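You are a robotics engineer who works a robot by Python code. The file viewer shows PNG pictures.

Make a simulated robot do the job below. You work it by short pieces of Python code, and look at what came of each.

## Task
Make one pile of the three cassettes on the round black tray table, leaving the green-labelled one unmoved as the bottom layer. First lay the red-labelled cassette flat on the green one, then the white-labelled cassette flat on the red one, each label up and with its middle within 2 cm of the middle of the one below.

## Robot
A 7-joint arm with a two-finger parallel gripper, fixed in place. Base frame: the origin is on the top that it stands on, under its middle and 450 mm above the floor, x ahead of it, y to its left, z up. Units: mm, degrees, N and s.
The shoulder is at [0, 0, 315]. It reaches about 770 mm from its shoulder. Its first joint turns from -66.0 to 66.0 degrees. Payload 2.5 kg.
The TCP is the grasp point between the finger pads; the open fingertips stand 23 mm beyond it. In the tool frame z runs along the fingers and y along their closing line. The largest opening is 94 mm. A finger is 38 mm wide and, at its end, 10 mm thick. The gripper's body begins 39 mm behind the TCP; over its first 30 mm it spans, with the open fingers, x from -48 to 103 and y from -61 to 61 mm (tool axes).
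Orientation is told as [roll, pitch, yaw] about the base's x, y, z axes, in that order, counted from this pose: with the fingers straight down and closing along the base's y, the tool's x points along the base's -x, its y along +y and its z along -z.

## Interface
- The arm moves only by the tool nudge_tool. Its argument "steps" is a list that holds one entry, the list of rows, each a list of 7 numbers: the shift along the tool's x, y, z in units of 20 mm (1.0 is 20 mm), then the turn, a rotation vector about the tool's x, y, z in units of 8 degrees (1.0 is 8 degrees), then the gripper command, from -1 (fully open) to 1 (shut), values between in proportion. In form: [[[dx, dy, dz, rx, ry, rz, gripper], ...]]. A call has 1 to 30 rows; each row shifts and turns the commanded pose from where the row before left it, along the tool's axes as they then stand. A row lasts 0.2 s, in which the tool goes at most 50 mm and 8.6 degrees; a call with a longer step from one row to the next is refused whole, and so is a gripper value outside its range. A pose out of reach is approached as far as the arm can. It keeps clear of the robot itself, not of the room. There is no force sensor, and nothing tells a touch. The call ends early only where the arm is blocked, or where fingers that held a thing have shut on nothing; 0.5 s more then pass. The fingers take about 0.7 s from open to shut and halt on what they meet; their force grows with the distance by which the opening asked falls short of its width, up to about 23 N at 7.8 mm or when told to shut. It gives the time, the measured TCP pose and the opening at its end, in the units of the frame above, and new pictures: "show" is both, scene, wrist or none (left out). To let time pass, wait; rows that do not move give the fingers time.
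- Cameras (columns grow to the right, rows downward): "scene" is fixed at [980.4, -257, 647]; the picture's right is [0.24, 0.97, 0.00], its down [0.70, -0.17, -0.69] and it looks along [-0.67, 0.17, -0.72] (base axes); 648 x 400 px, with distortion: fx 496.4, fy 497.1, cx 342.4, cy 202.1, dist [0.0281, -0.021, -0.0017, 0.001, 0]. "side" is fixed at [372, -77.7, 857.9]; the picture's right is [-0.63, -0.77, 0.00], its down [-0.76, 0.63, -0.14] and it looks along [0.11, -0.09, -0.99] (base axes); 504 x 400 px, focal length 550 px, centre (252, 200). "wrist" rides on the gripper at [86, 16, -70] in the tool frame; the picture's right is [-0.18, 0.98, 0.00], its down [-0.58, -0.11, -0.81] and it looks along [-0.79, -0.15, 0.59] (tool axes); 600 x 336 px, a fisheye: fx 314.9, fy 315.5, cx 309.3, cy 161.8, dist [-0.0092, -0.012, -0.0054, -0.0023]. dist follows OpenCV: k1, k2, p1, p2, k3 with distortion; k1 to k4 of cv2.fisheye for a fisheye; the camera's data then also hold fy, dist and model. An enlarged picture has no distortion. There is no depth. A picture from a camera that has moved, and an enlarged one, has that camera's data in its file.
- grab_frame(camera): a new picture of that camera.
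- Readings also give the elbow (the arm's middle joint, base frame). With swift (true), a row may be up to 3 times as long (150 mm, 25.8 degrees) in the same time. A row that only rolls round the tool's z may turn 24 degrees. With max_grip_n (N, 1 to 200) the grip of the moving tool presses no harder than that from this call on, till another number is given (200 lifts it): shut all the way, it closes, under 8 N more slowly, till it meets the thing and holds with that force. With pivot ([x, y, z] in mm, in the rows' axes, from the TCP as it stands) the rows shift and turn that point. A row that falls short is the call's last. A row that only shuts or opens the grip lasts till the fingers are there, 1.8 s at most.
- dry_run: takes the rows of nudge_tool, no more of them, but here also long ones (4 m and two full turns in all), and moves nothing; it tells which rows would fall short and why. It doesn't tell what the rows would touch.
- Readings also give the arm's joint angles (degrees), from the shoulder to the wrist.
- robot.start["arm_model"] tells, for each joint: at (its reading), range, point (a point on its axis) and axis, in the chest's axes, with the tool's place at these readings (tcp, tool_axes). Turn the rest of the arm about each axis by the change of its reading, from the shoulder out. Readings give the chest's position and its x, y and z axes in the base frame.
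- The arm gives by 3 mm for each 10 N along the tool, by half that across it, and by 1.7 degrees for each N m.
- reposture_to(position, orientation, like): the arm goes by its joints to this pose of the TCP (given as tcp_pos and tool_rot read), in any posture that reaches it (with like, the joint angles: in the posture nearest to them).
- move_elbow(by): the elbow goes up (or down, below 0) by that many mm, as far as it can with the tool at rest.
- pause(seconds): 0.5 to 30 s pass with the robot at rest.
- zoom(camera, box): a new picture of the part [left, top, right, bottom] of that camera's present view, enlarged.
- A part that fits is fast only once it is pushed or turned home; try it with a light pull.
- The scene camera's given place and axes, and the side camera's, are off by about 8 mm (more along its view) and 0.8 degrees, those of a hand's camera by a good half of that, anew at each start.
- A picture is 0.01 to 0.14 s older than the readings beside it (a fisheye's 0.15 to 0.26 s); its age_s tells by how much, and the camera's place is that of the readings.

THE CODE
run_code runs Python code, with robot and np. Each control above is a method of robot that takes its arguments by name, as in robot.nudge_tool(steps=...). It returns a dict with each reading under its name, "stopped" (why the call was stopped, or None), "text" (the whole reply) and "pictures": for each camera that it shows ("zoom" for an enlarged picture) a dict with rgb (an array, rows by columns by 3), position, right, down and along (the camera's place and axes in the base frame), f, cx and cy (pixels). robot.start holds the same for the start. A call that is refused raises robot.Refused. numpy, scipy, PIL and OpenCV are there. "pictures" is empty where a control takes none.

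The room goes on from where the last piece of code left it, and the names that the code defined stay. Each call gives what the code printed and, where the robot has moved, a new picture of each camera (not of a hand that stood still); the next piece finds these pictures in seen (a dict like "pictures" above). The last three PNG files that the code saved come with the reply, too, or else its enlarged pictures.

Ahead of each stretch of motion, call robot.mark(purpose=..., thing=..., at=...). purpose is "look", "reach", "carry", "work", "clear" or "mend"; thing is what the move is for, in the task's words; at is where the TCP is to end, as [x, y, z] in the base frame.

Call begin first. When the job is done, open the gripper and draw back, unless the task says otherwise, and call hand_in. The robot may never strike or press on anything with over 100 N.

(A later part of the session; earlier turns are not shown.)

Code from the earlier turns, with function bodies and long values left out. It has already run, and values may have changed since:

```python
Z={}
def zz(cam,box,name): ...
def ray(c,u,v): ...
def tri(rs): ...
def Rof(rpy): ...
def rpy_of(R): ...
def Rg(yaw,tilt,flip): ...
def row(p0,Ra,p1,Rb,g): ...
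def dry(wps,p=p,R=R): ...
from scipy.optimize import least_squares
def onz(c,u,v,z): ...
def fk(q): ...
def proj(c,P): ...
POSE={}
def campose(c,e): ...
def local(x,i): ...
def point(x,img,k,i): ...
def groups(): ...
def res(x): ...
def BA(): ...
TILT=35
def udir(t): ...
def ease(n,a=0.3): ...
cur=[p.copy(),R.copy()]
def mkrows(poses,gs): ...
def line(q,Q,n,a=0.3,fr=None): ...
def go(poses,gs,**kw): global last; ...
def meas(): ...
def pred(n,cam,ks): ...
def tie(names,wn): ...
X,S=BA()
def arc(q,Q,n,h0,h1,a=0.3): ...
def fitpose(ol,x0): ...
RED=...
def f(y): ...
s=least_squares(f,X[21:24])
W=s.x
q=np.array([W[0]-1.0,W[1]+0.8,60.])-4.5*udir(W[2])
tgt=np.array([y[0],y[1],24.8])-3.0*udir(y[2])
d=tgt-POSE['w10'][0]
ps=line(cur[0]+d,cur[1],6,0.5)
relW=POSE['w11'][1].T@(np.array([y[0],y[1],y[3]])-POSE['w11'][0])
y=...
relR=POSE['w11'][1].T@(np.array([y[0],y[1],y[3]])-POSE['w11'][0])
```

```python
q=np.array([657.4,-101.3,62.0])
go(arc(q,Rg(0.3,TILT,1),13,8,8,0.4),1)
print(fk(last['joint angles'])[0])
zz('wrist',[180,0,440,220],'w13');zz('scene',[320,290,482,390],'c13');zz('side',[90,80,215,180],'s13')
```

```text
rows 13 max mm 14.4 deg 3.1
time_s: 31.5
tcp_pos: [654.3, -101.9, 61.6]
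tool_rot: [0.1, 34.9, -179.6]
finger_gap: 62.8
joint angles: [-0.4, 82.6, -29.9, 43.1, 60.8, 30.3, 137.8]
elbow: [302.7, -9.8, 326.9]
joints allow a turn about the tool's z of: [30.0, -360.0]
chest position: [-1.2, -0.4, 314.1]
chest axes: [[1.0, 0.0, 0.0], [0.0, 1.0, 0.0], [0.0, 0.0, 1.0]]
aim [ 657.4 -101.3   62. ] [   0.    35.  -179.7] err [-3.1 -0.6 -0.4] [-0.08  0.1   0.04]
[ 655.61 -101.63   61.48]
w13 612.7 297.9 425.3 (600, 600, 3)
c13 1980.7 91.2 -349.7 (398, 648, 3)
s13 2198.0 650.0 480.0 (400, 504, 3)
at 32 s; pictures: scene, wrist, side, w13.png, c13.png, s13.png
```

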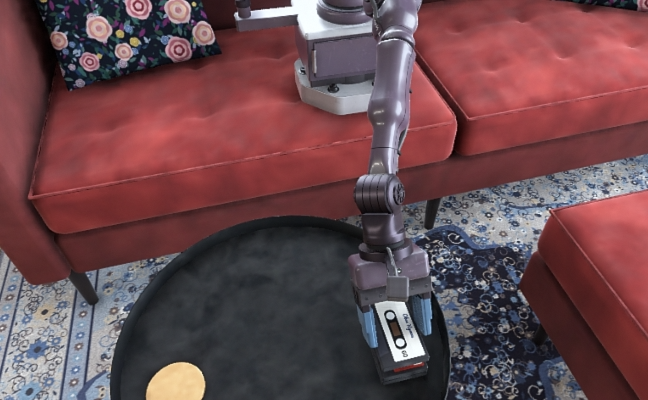

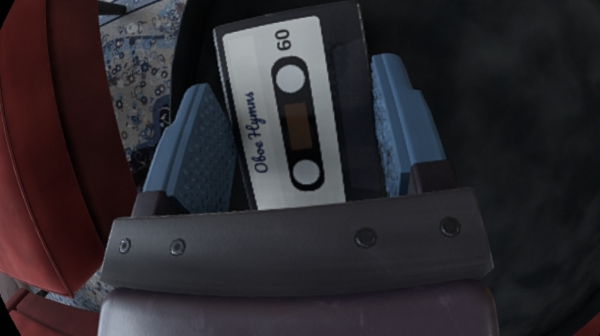

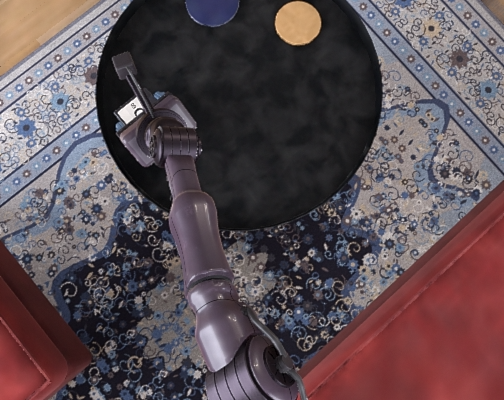

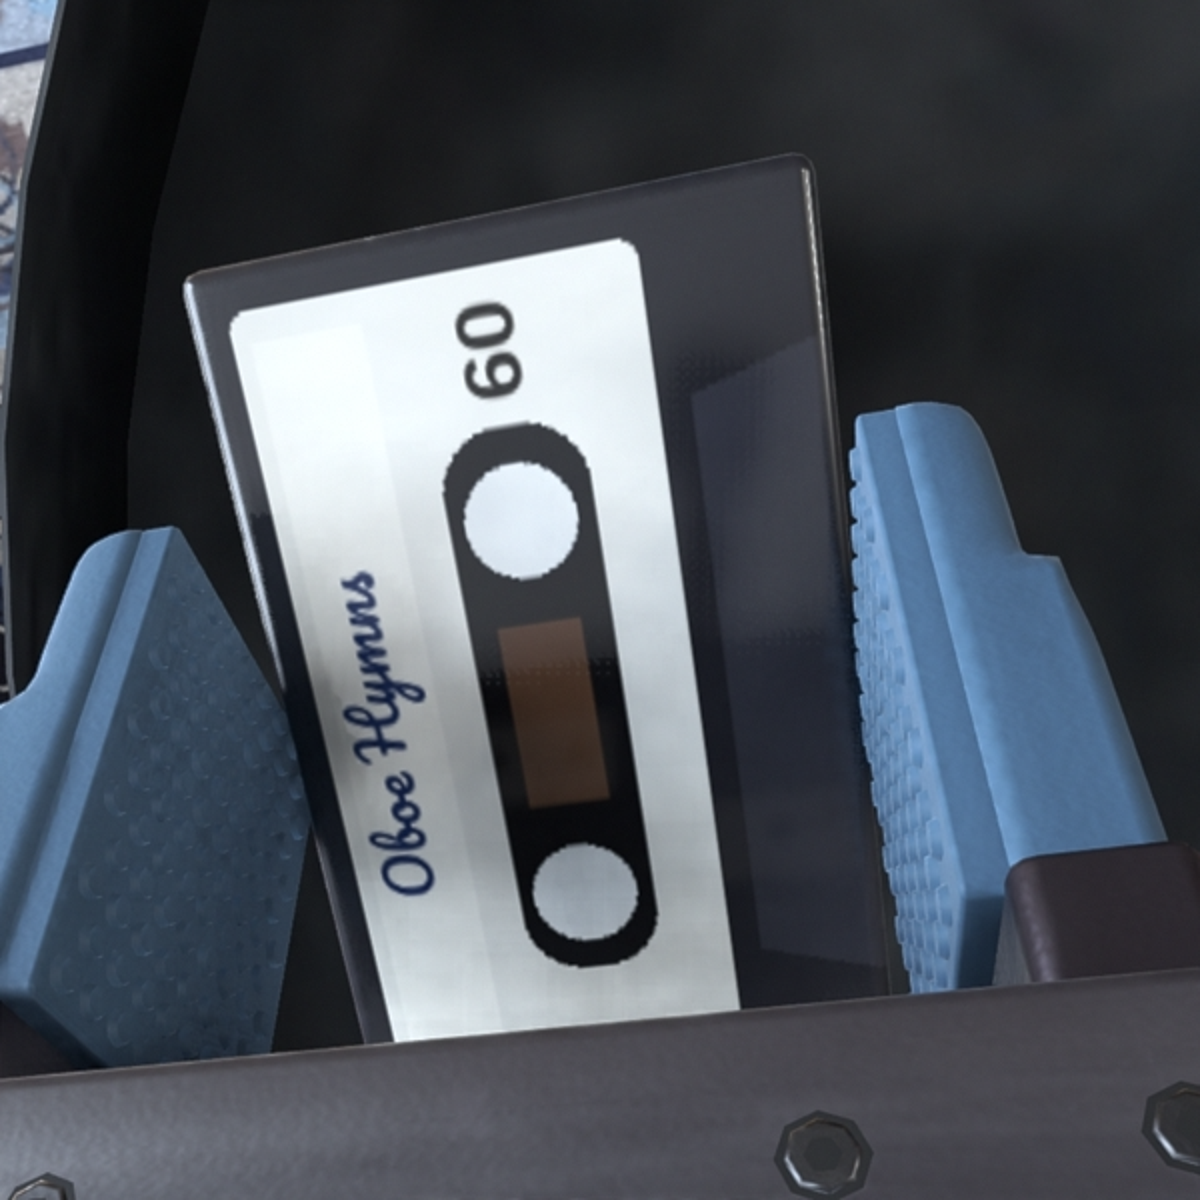

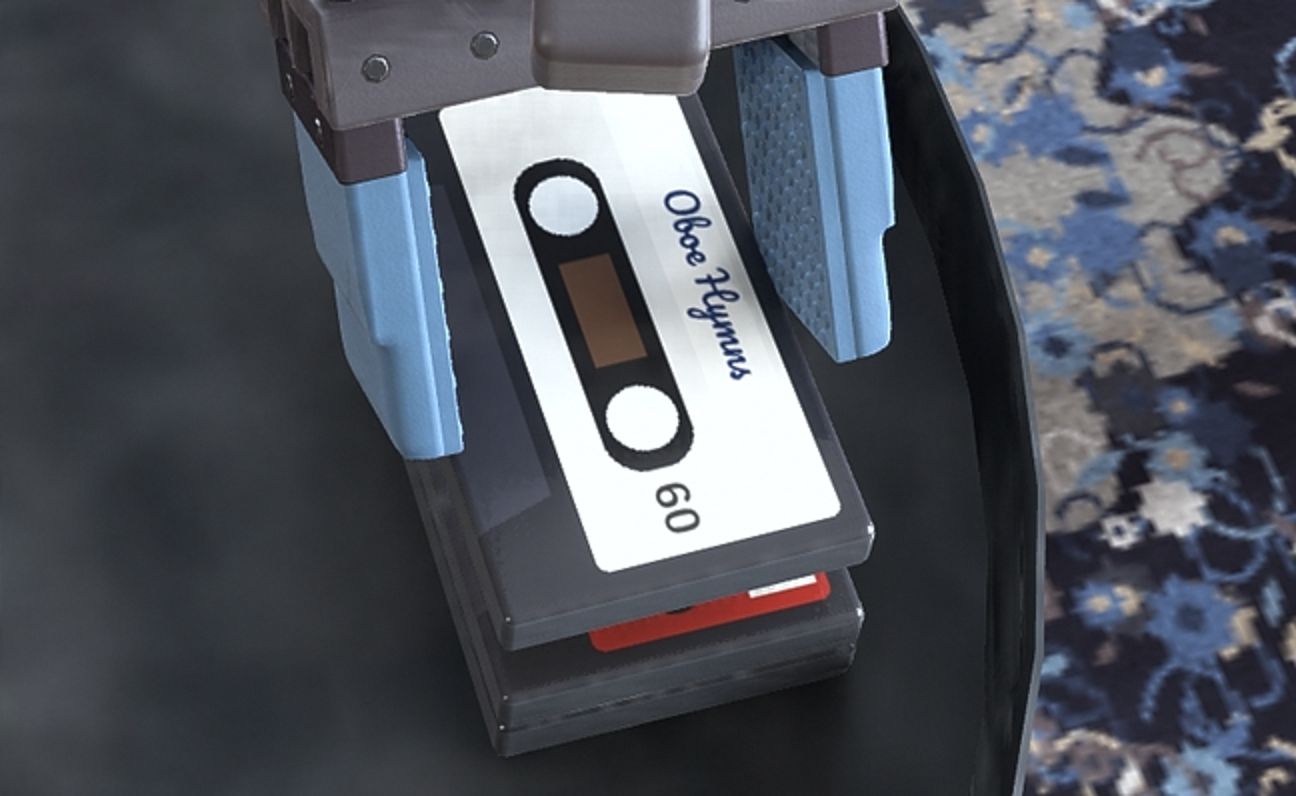

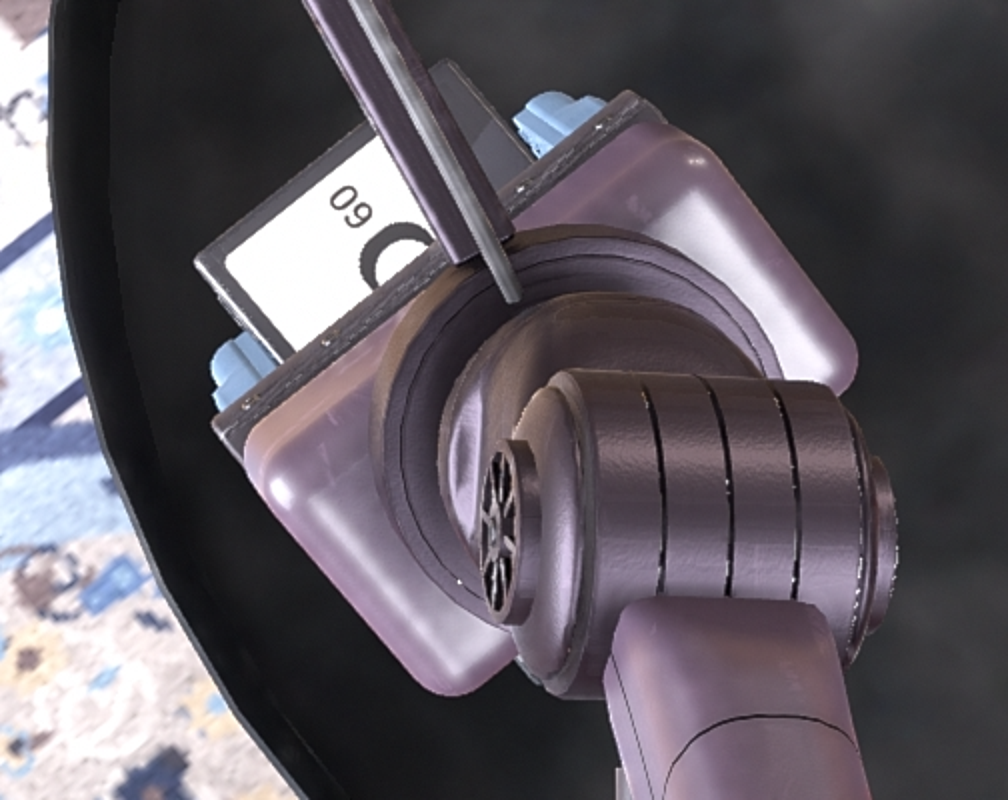

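```python
y=fitpose([('c13','scene',0,563,206,1),('c13','scene',1,642,418,1),('c13','scene',3,875,533,3),('c13','scene',4,506,623,3),('s13','side',3,192,259,2),('s13','side',4,447,58,2)],[661,-101,0,40])
d=np.array([RED[0]-y[0],RED[1]-y[1],26.4-y[3]]);print(d)
assert np.abs(d[:2]).max()<5 and -15<d[2]<-11
go(line(cur[0]+d,Rg(0.3+RED[2]-y[2],TILT,1),5,0.5),1)
print(fk(last['joint angles'])[0])
zz('wrist',[180,0,440,220],'w14');zz('scene',[320,290,482,390],'c14');zz('side',[90,80,215,180],'s14')
```

```text
pose [ 658.63 -102.09    0.42   40.53] res 0.6072001789044634
[  2.07   1.02 -14.13]
rows 5 max mm 4.4 deg 0.2
time_s: 32.8
tcp_pos: [660.3, -99.4, 48.0]
tool_rot: [0.2, 34.9, 179.8]
finger_gap: 62.8
joint angles: [0.0, 86.2, -31.3, 38.3, 60.0, 30.7, 141.5]
elbow: [302.4, -13.6, 311.6]
joints allow a turn about the tool's z of: [30.0, -350.0]
chest position: [-1.2, -0.4, 314.1]
chest axes: [[1.0, 0.0, 0.0], [0.0, 1.0, 0.0], [0.0, 0.0, 1.0]]
aim [ 659.47 -100.28   47.87] [  0.    35.   179.74] err [0.83 0.88 0.13] [-0.16  0.1  -0.05]
[ 659.88 -100.21   47.81]
w14 612.7 297.9 425.3 (600, 600, 3)
c14 1980.7 91.2 -349.7 (398, 648, 3)
s14 2198.0 650.0 480.0 (400, 504, 3)
at 33 s; pictures: scene, wrist, side, w14.png, c14.png, s14.png
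```

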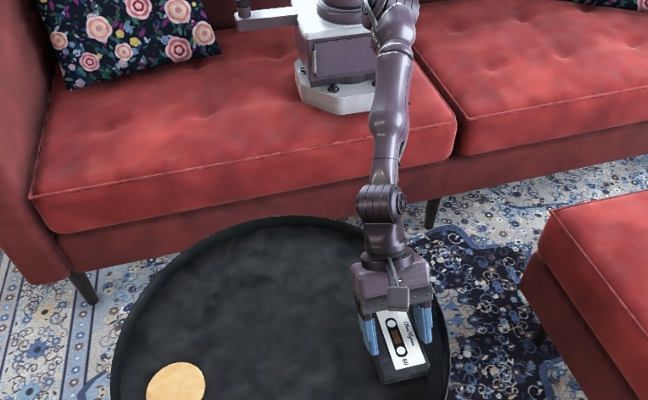

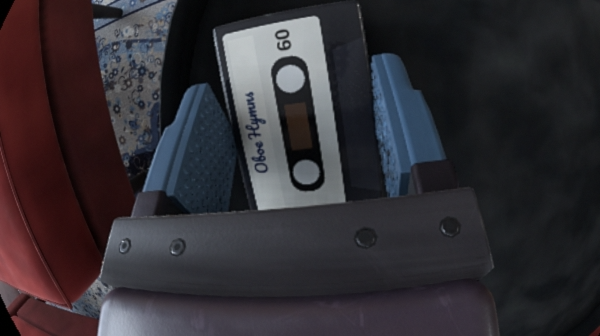

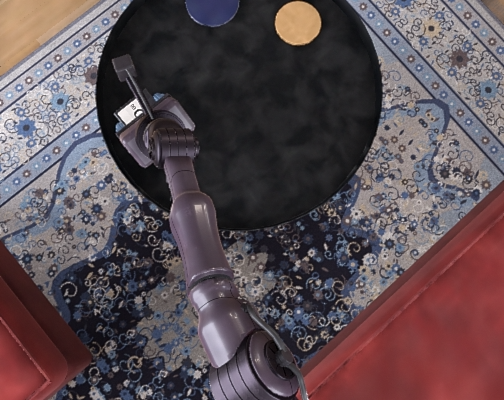

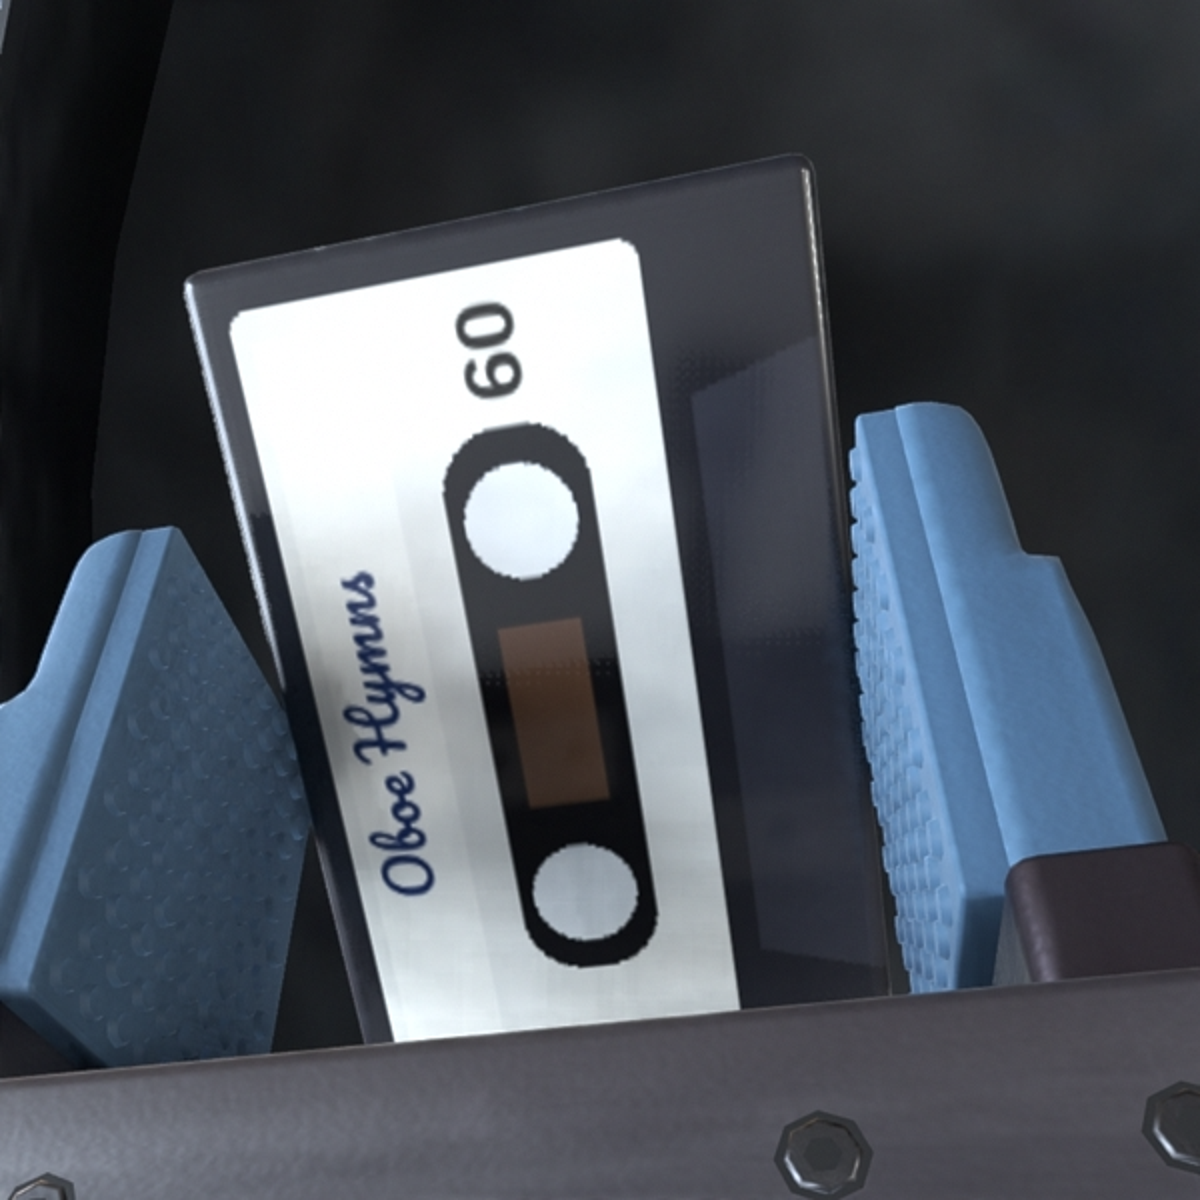

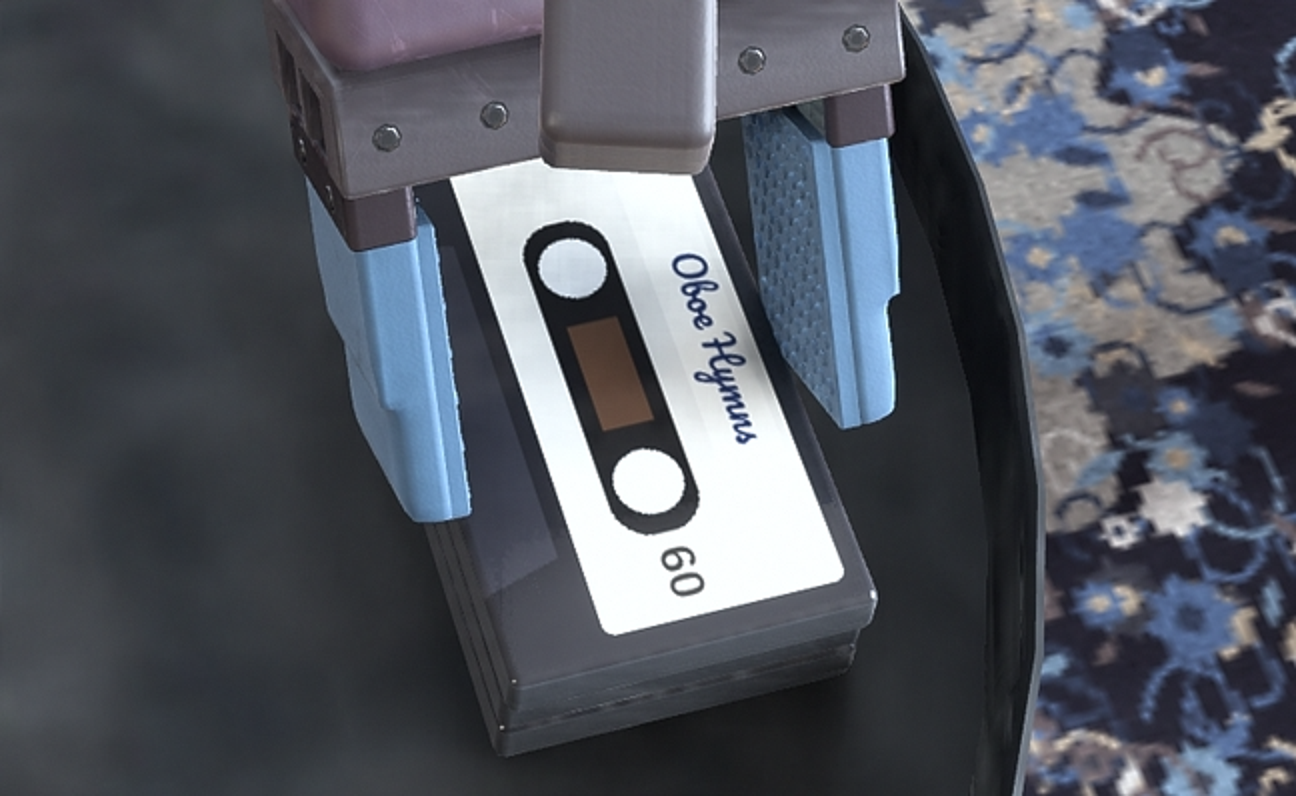

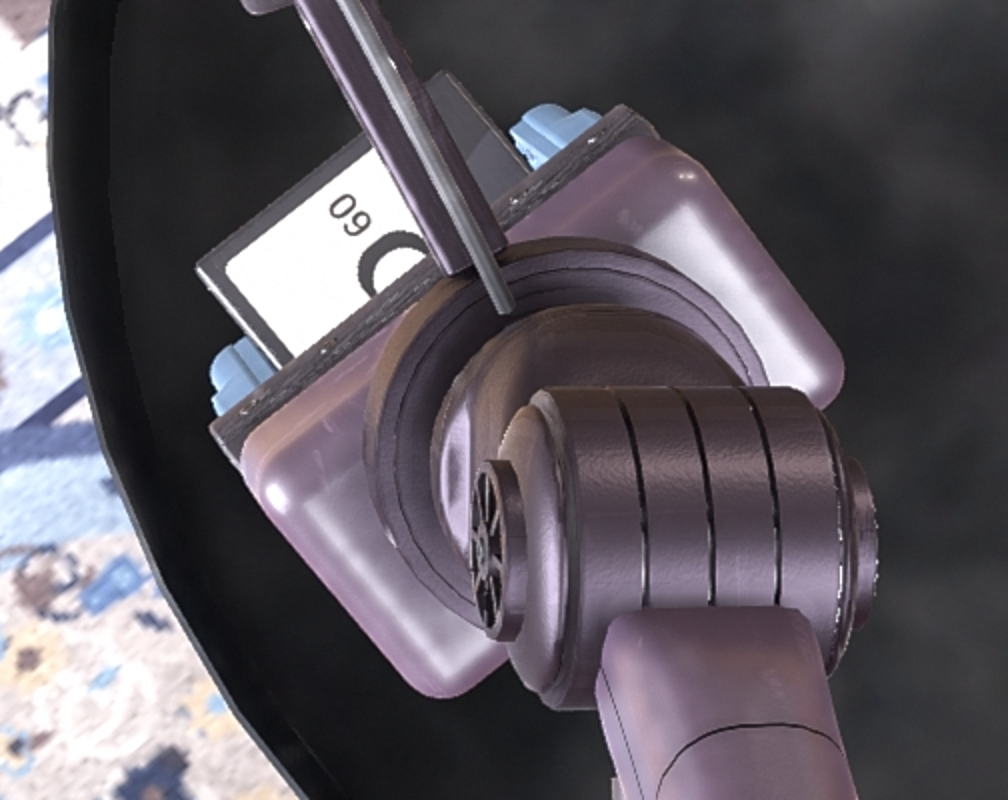

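```python
y=fitpose([('c14','scene',0,572,268,1),('c14','scene',1,648,481,1),('c14','scene',3,878,598,3),('c14','scene',4,512,685,3),('s14','side',3,194,266,2),('s14','side',4,446,68,2)],[661,-101,0,27])
assert y[3]<28.5
q=np.array([570,-95,160.])
robot.mark(purpose='clear',thing='white-labelled cassette',at=[float(v) for v in q])
go([(cur[0],cur[1])],-1)
assert last['finger_gap']>85
go(arc(q,cur[1],9,60,-5,0.4),-1)
zz('scene',[320,290,482,390],'c15');zz('side',[90,80,215,180],'s15')
```

```text
pose [ 662.98 -101.03   -0.1    26.42] res 0.5845347152906394
rows 1 max mm 0.0 deg 0.0
time_s: 33.6
tcp_pos: [660.2, -99.2, 47.9]
tool_rot: [0.2, 34.9, 179.8]
finger_gap: 94.0
joint angles: [0.0, 86.2, -31.3, 38.3, 60.0, 30.6, 141.4]
elbow: [302.4, -13.6, 311.6]
joints allow a turn about the tool's z of: [30.0, -350.0]
chest position: [-1.2, -0.4, 314.1]
chest axes: [[1.0, 0.0, 0.0], [0.0, 1.0, 0.0], [0.0, 0.0, 1.0]]
aim [ 659.47 -100.28   47.87] [  0.    35.   179.74] err [0.73 1.08 0.03] [-0.16  0.1  -0.05]
rows 9 max mm 23.1 deg 0.0
time_s: 35.8
tcp_pos: [569.1, -96.2, 160.7]
tool_rot: [0.2, 34.9, 179.7]
finger_gap: 94.0
joint angles: [-3.8, 51.8, -23.0, 84.6, 67.7, 22.3, 115.8]
elbow: [255.2, 4.5, 477.1]
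joints allow a turn about the tool's z of: [60.0, -360.0]
chest position: [-1.2, -0.4, 314.1]
chest axes: [[1.0, 0.0, 0.0], [0.0, 1.0, 0.0], [0.0, 0.0, 1.0]]
aim [570. -95. 160.] [  0.    35.   179.74] err [-0.9 -1.2  0.7] [-0.16  0.1  -0.15]
c15 1980.7 91.2 -349.7 (398, 648, 3)
s15 2198.0 650.0 480.0 (400, 504, 3)
at 36 s; pictures: scene, wrist, side, c15.png, s15.png
```

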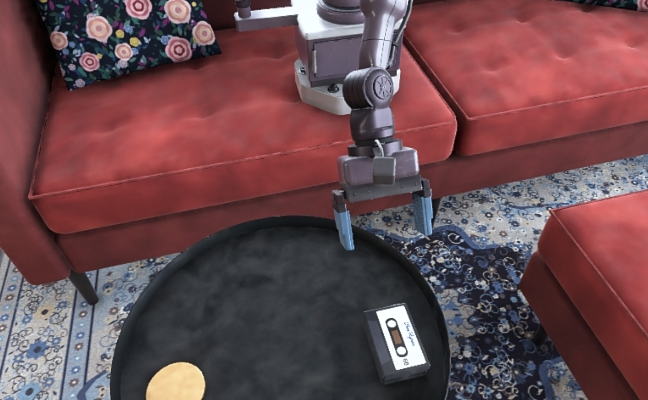

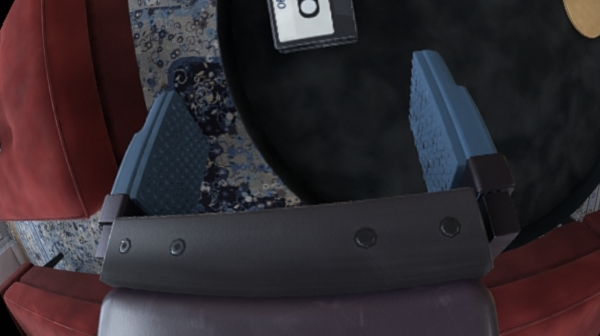

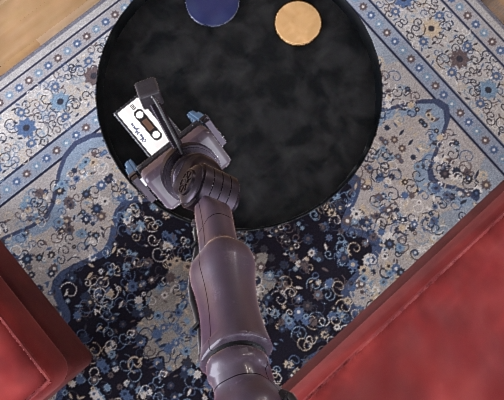

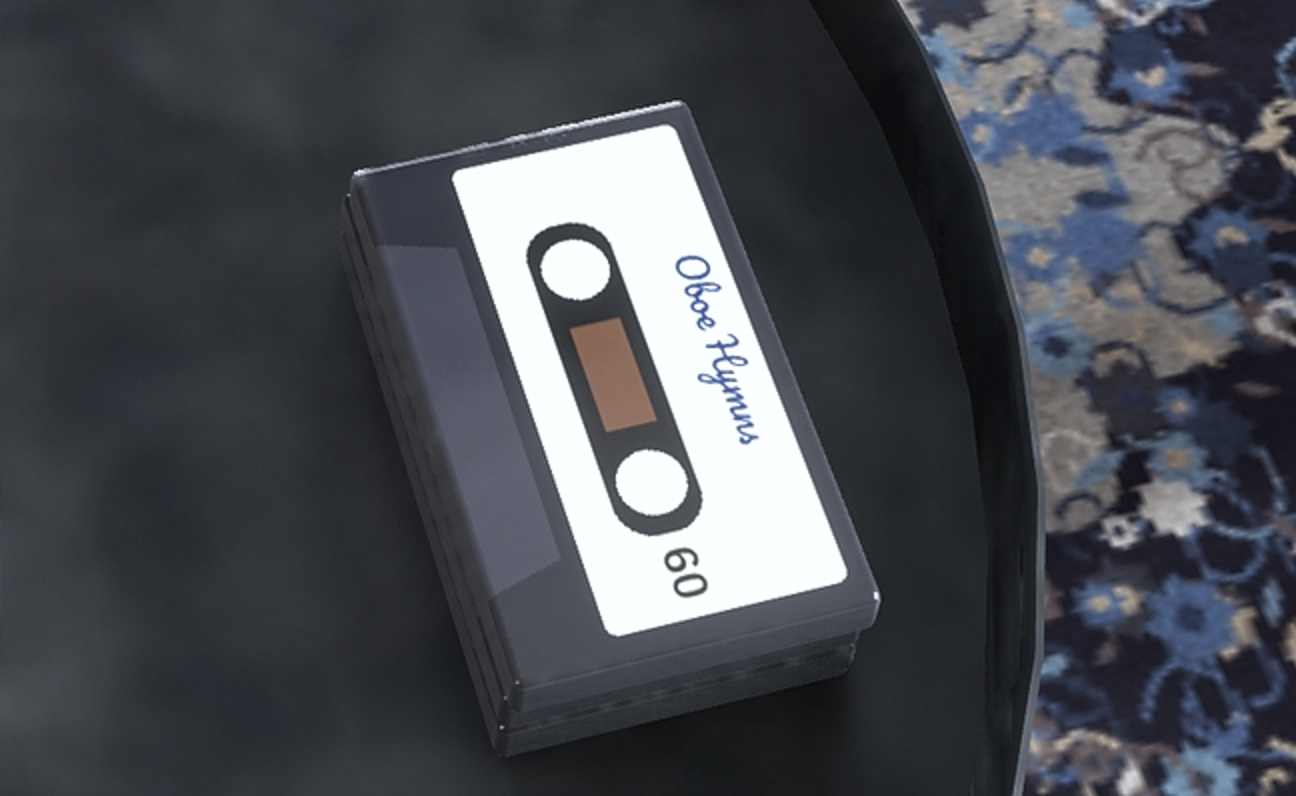

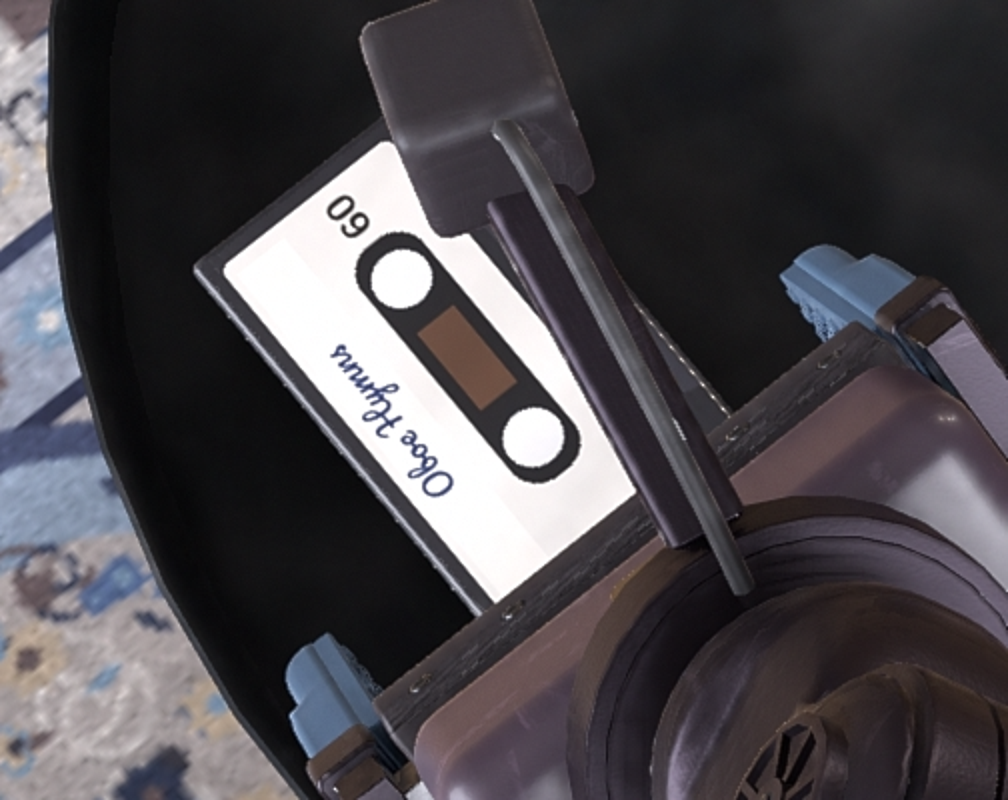

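```python
WH=fitpose([('c15','scene',0,575,269,1),('c15','scene',1,651,482,1),('s15','side',0,534,437,1),('s15','side',1,401,278,1)],[661,-101,0,27])
print('red-green',RED[:2]-X[18:20],'white-red',WH[:2]-RED[:2],'tops',X[27],RED[3],WH[3])
o,d=ray(Z['cg'],558/2,754/2);print('green bottom corner from the start, in the last picture',2*proj(Z['c15'],o+d*700),'seen about (504,756)')
```

```text
pose [ 663.32 -100.6     0.03   26.55] res 0.7610843954445272
red-green [-0.12 -0.15] white-red [2.61 0.48] tops 4.213805316106427 15.530670917038899 26.54677657932704
green bottom corner from the start, in the last picture [503.62 758.3 ] seen about (504,756)
at 36 s; pictures: none, as the robot has not moved
```

Request:
hand_in()

```text
Handed in.
```

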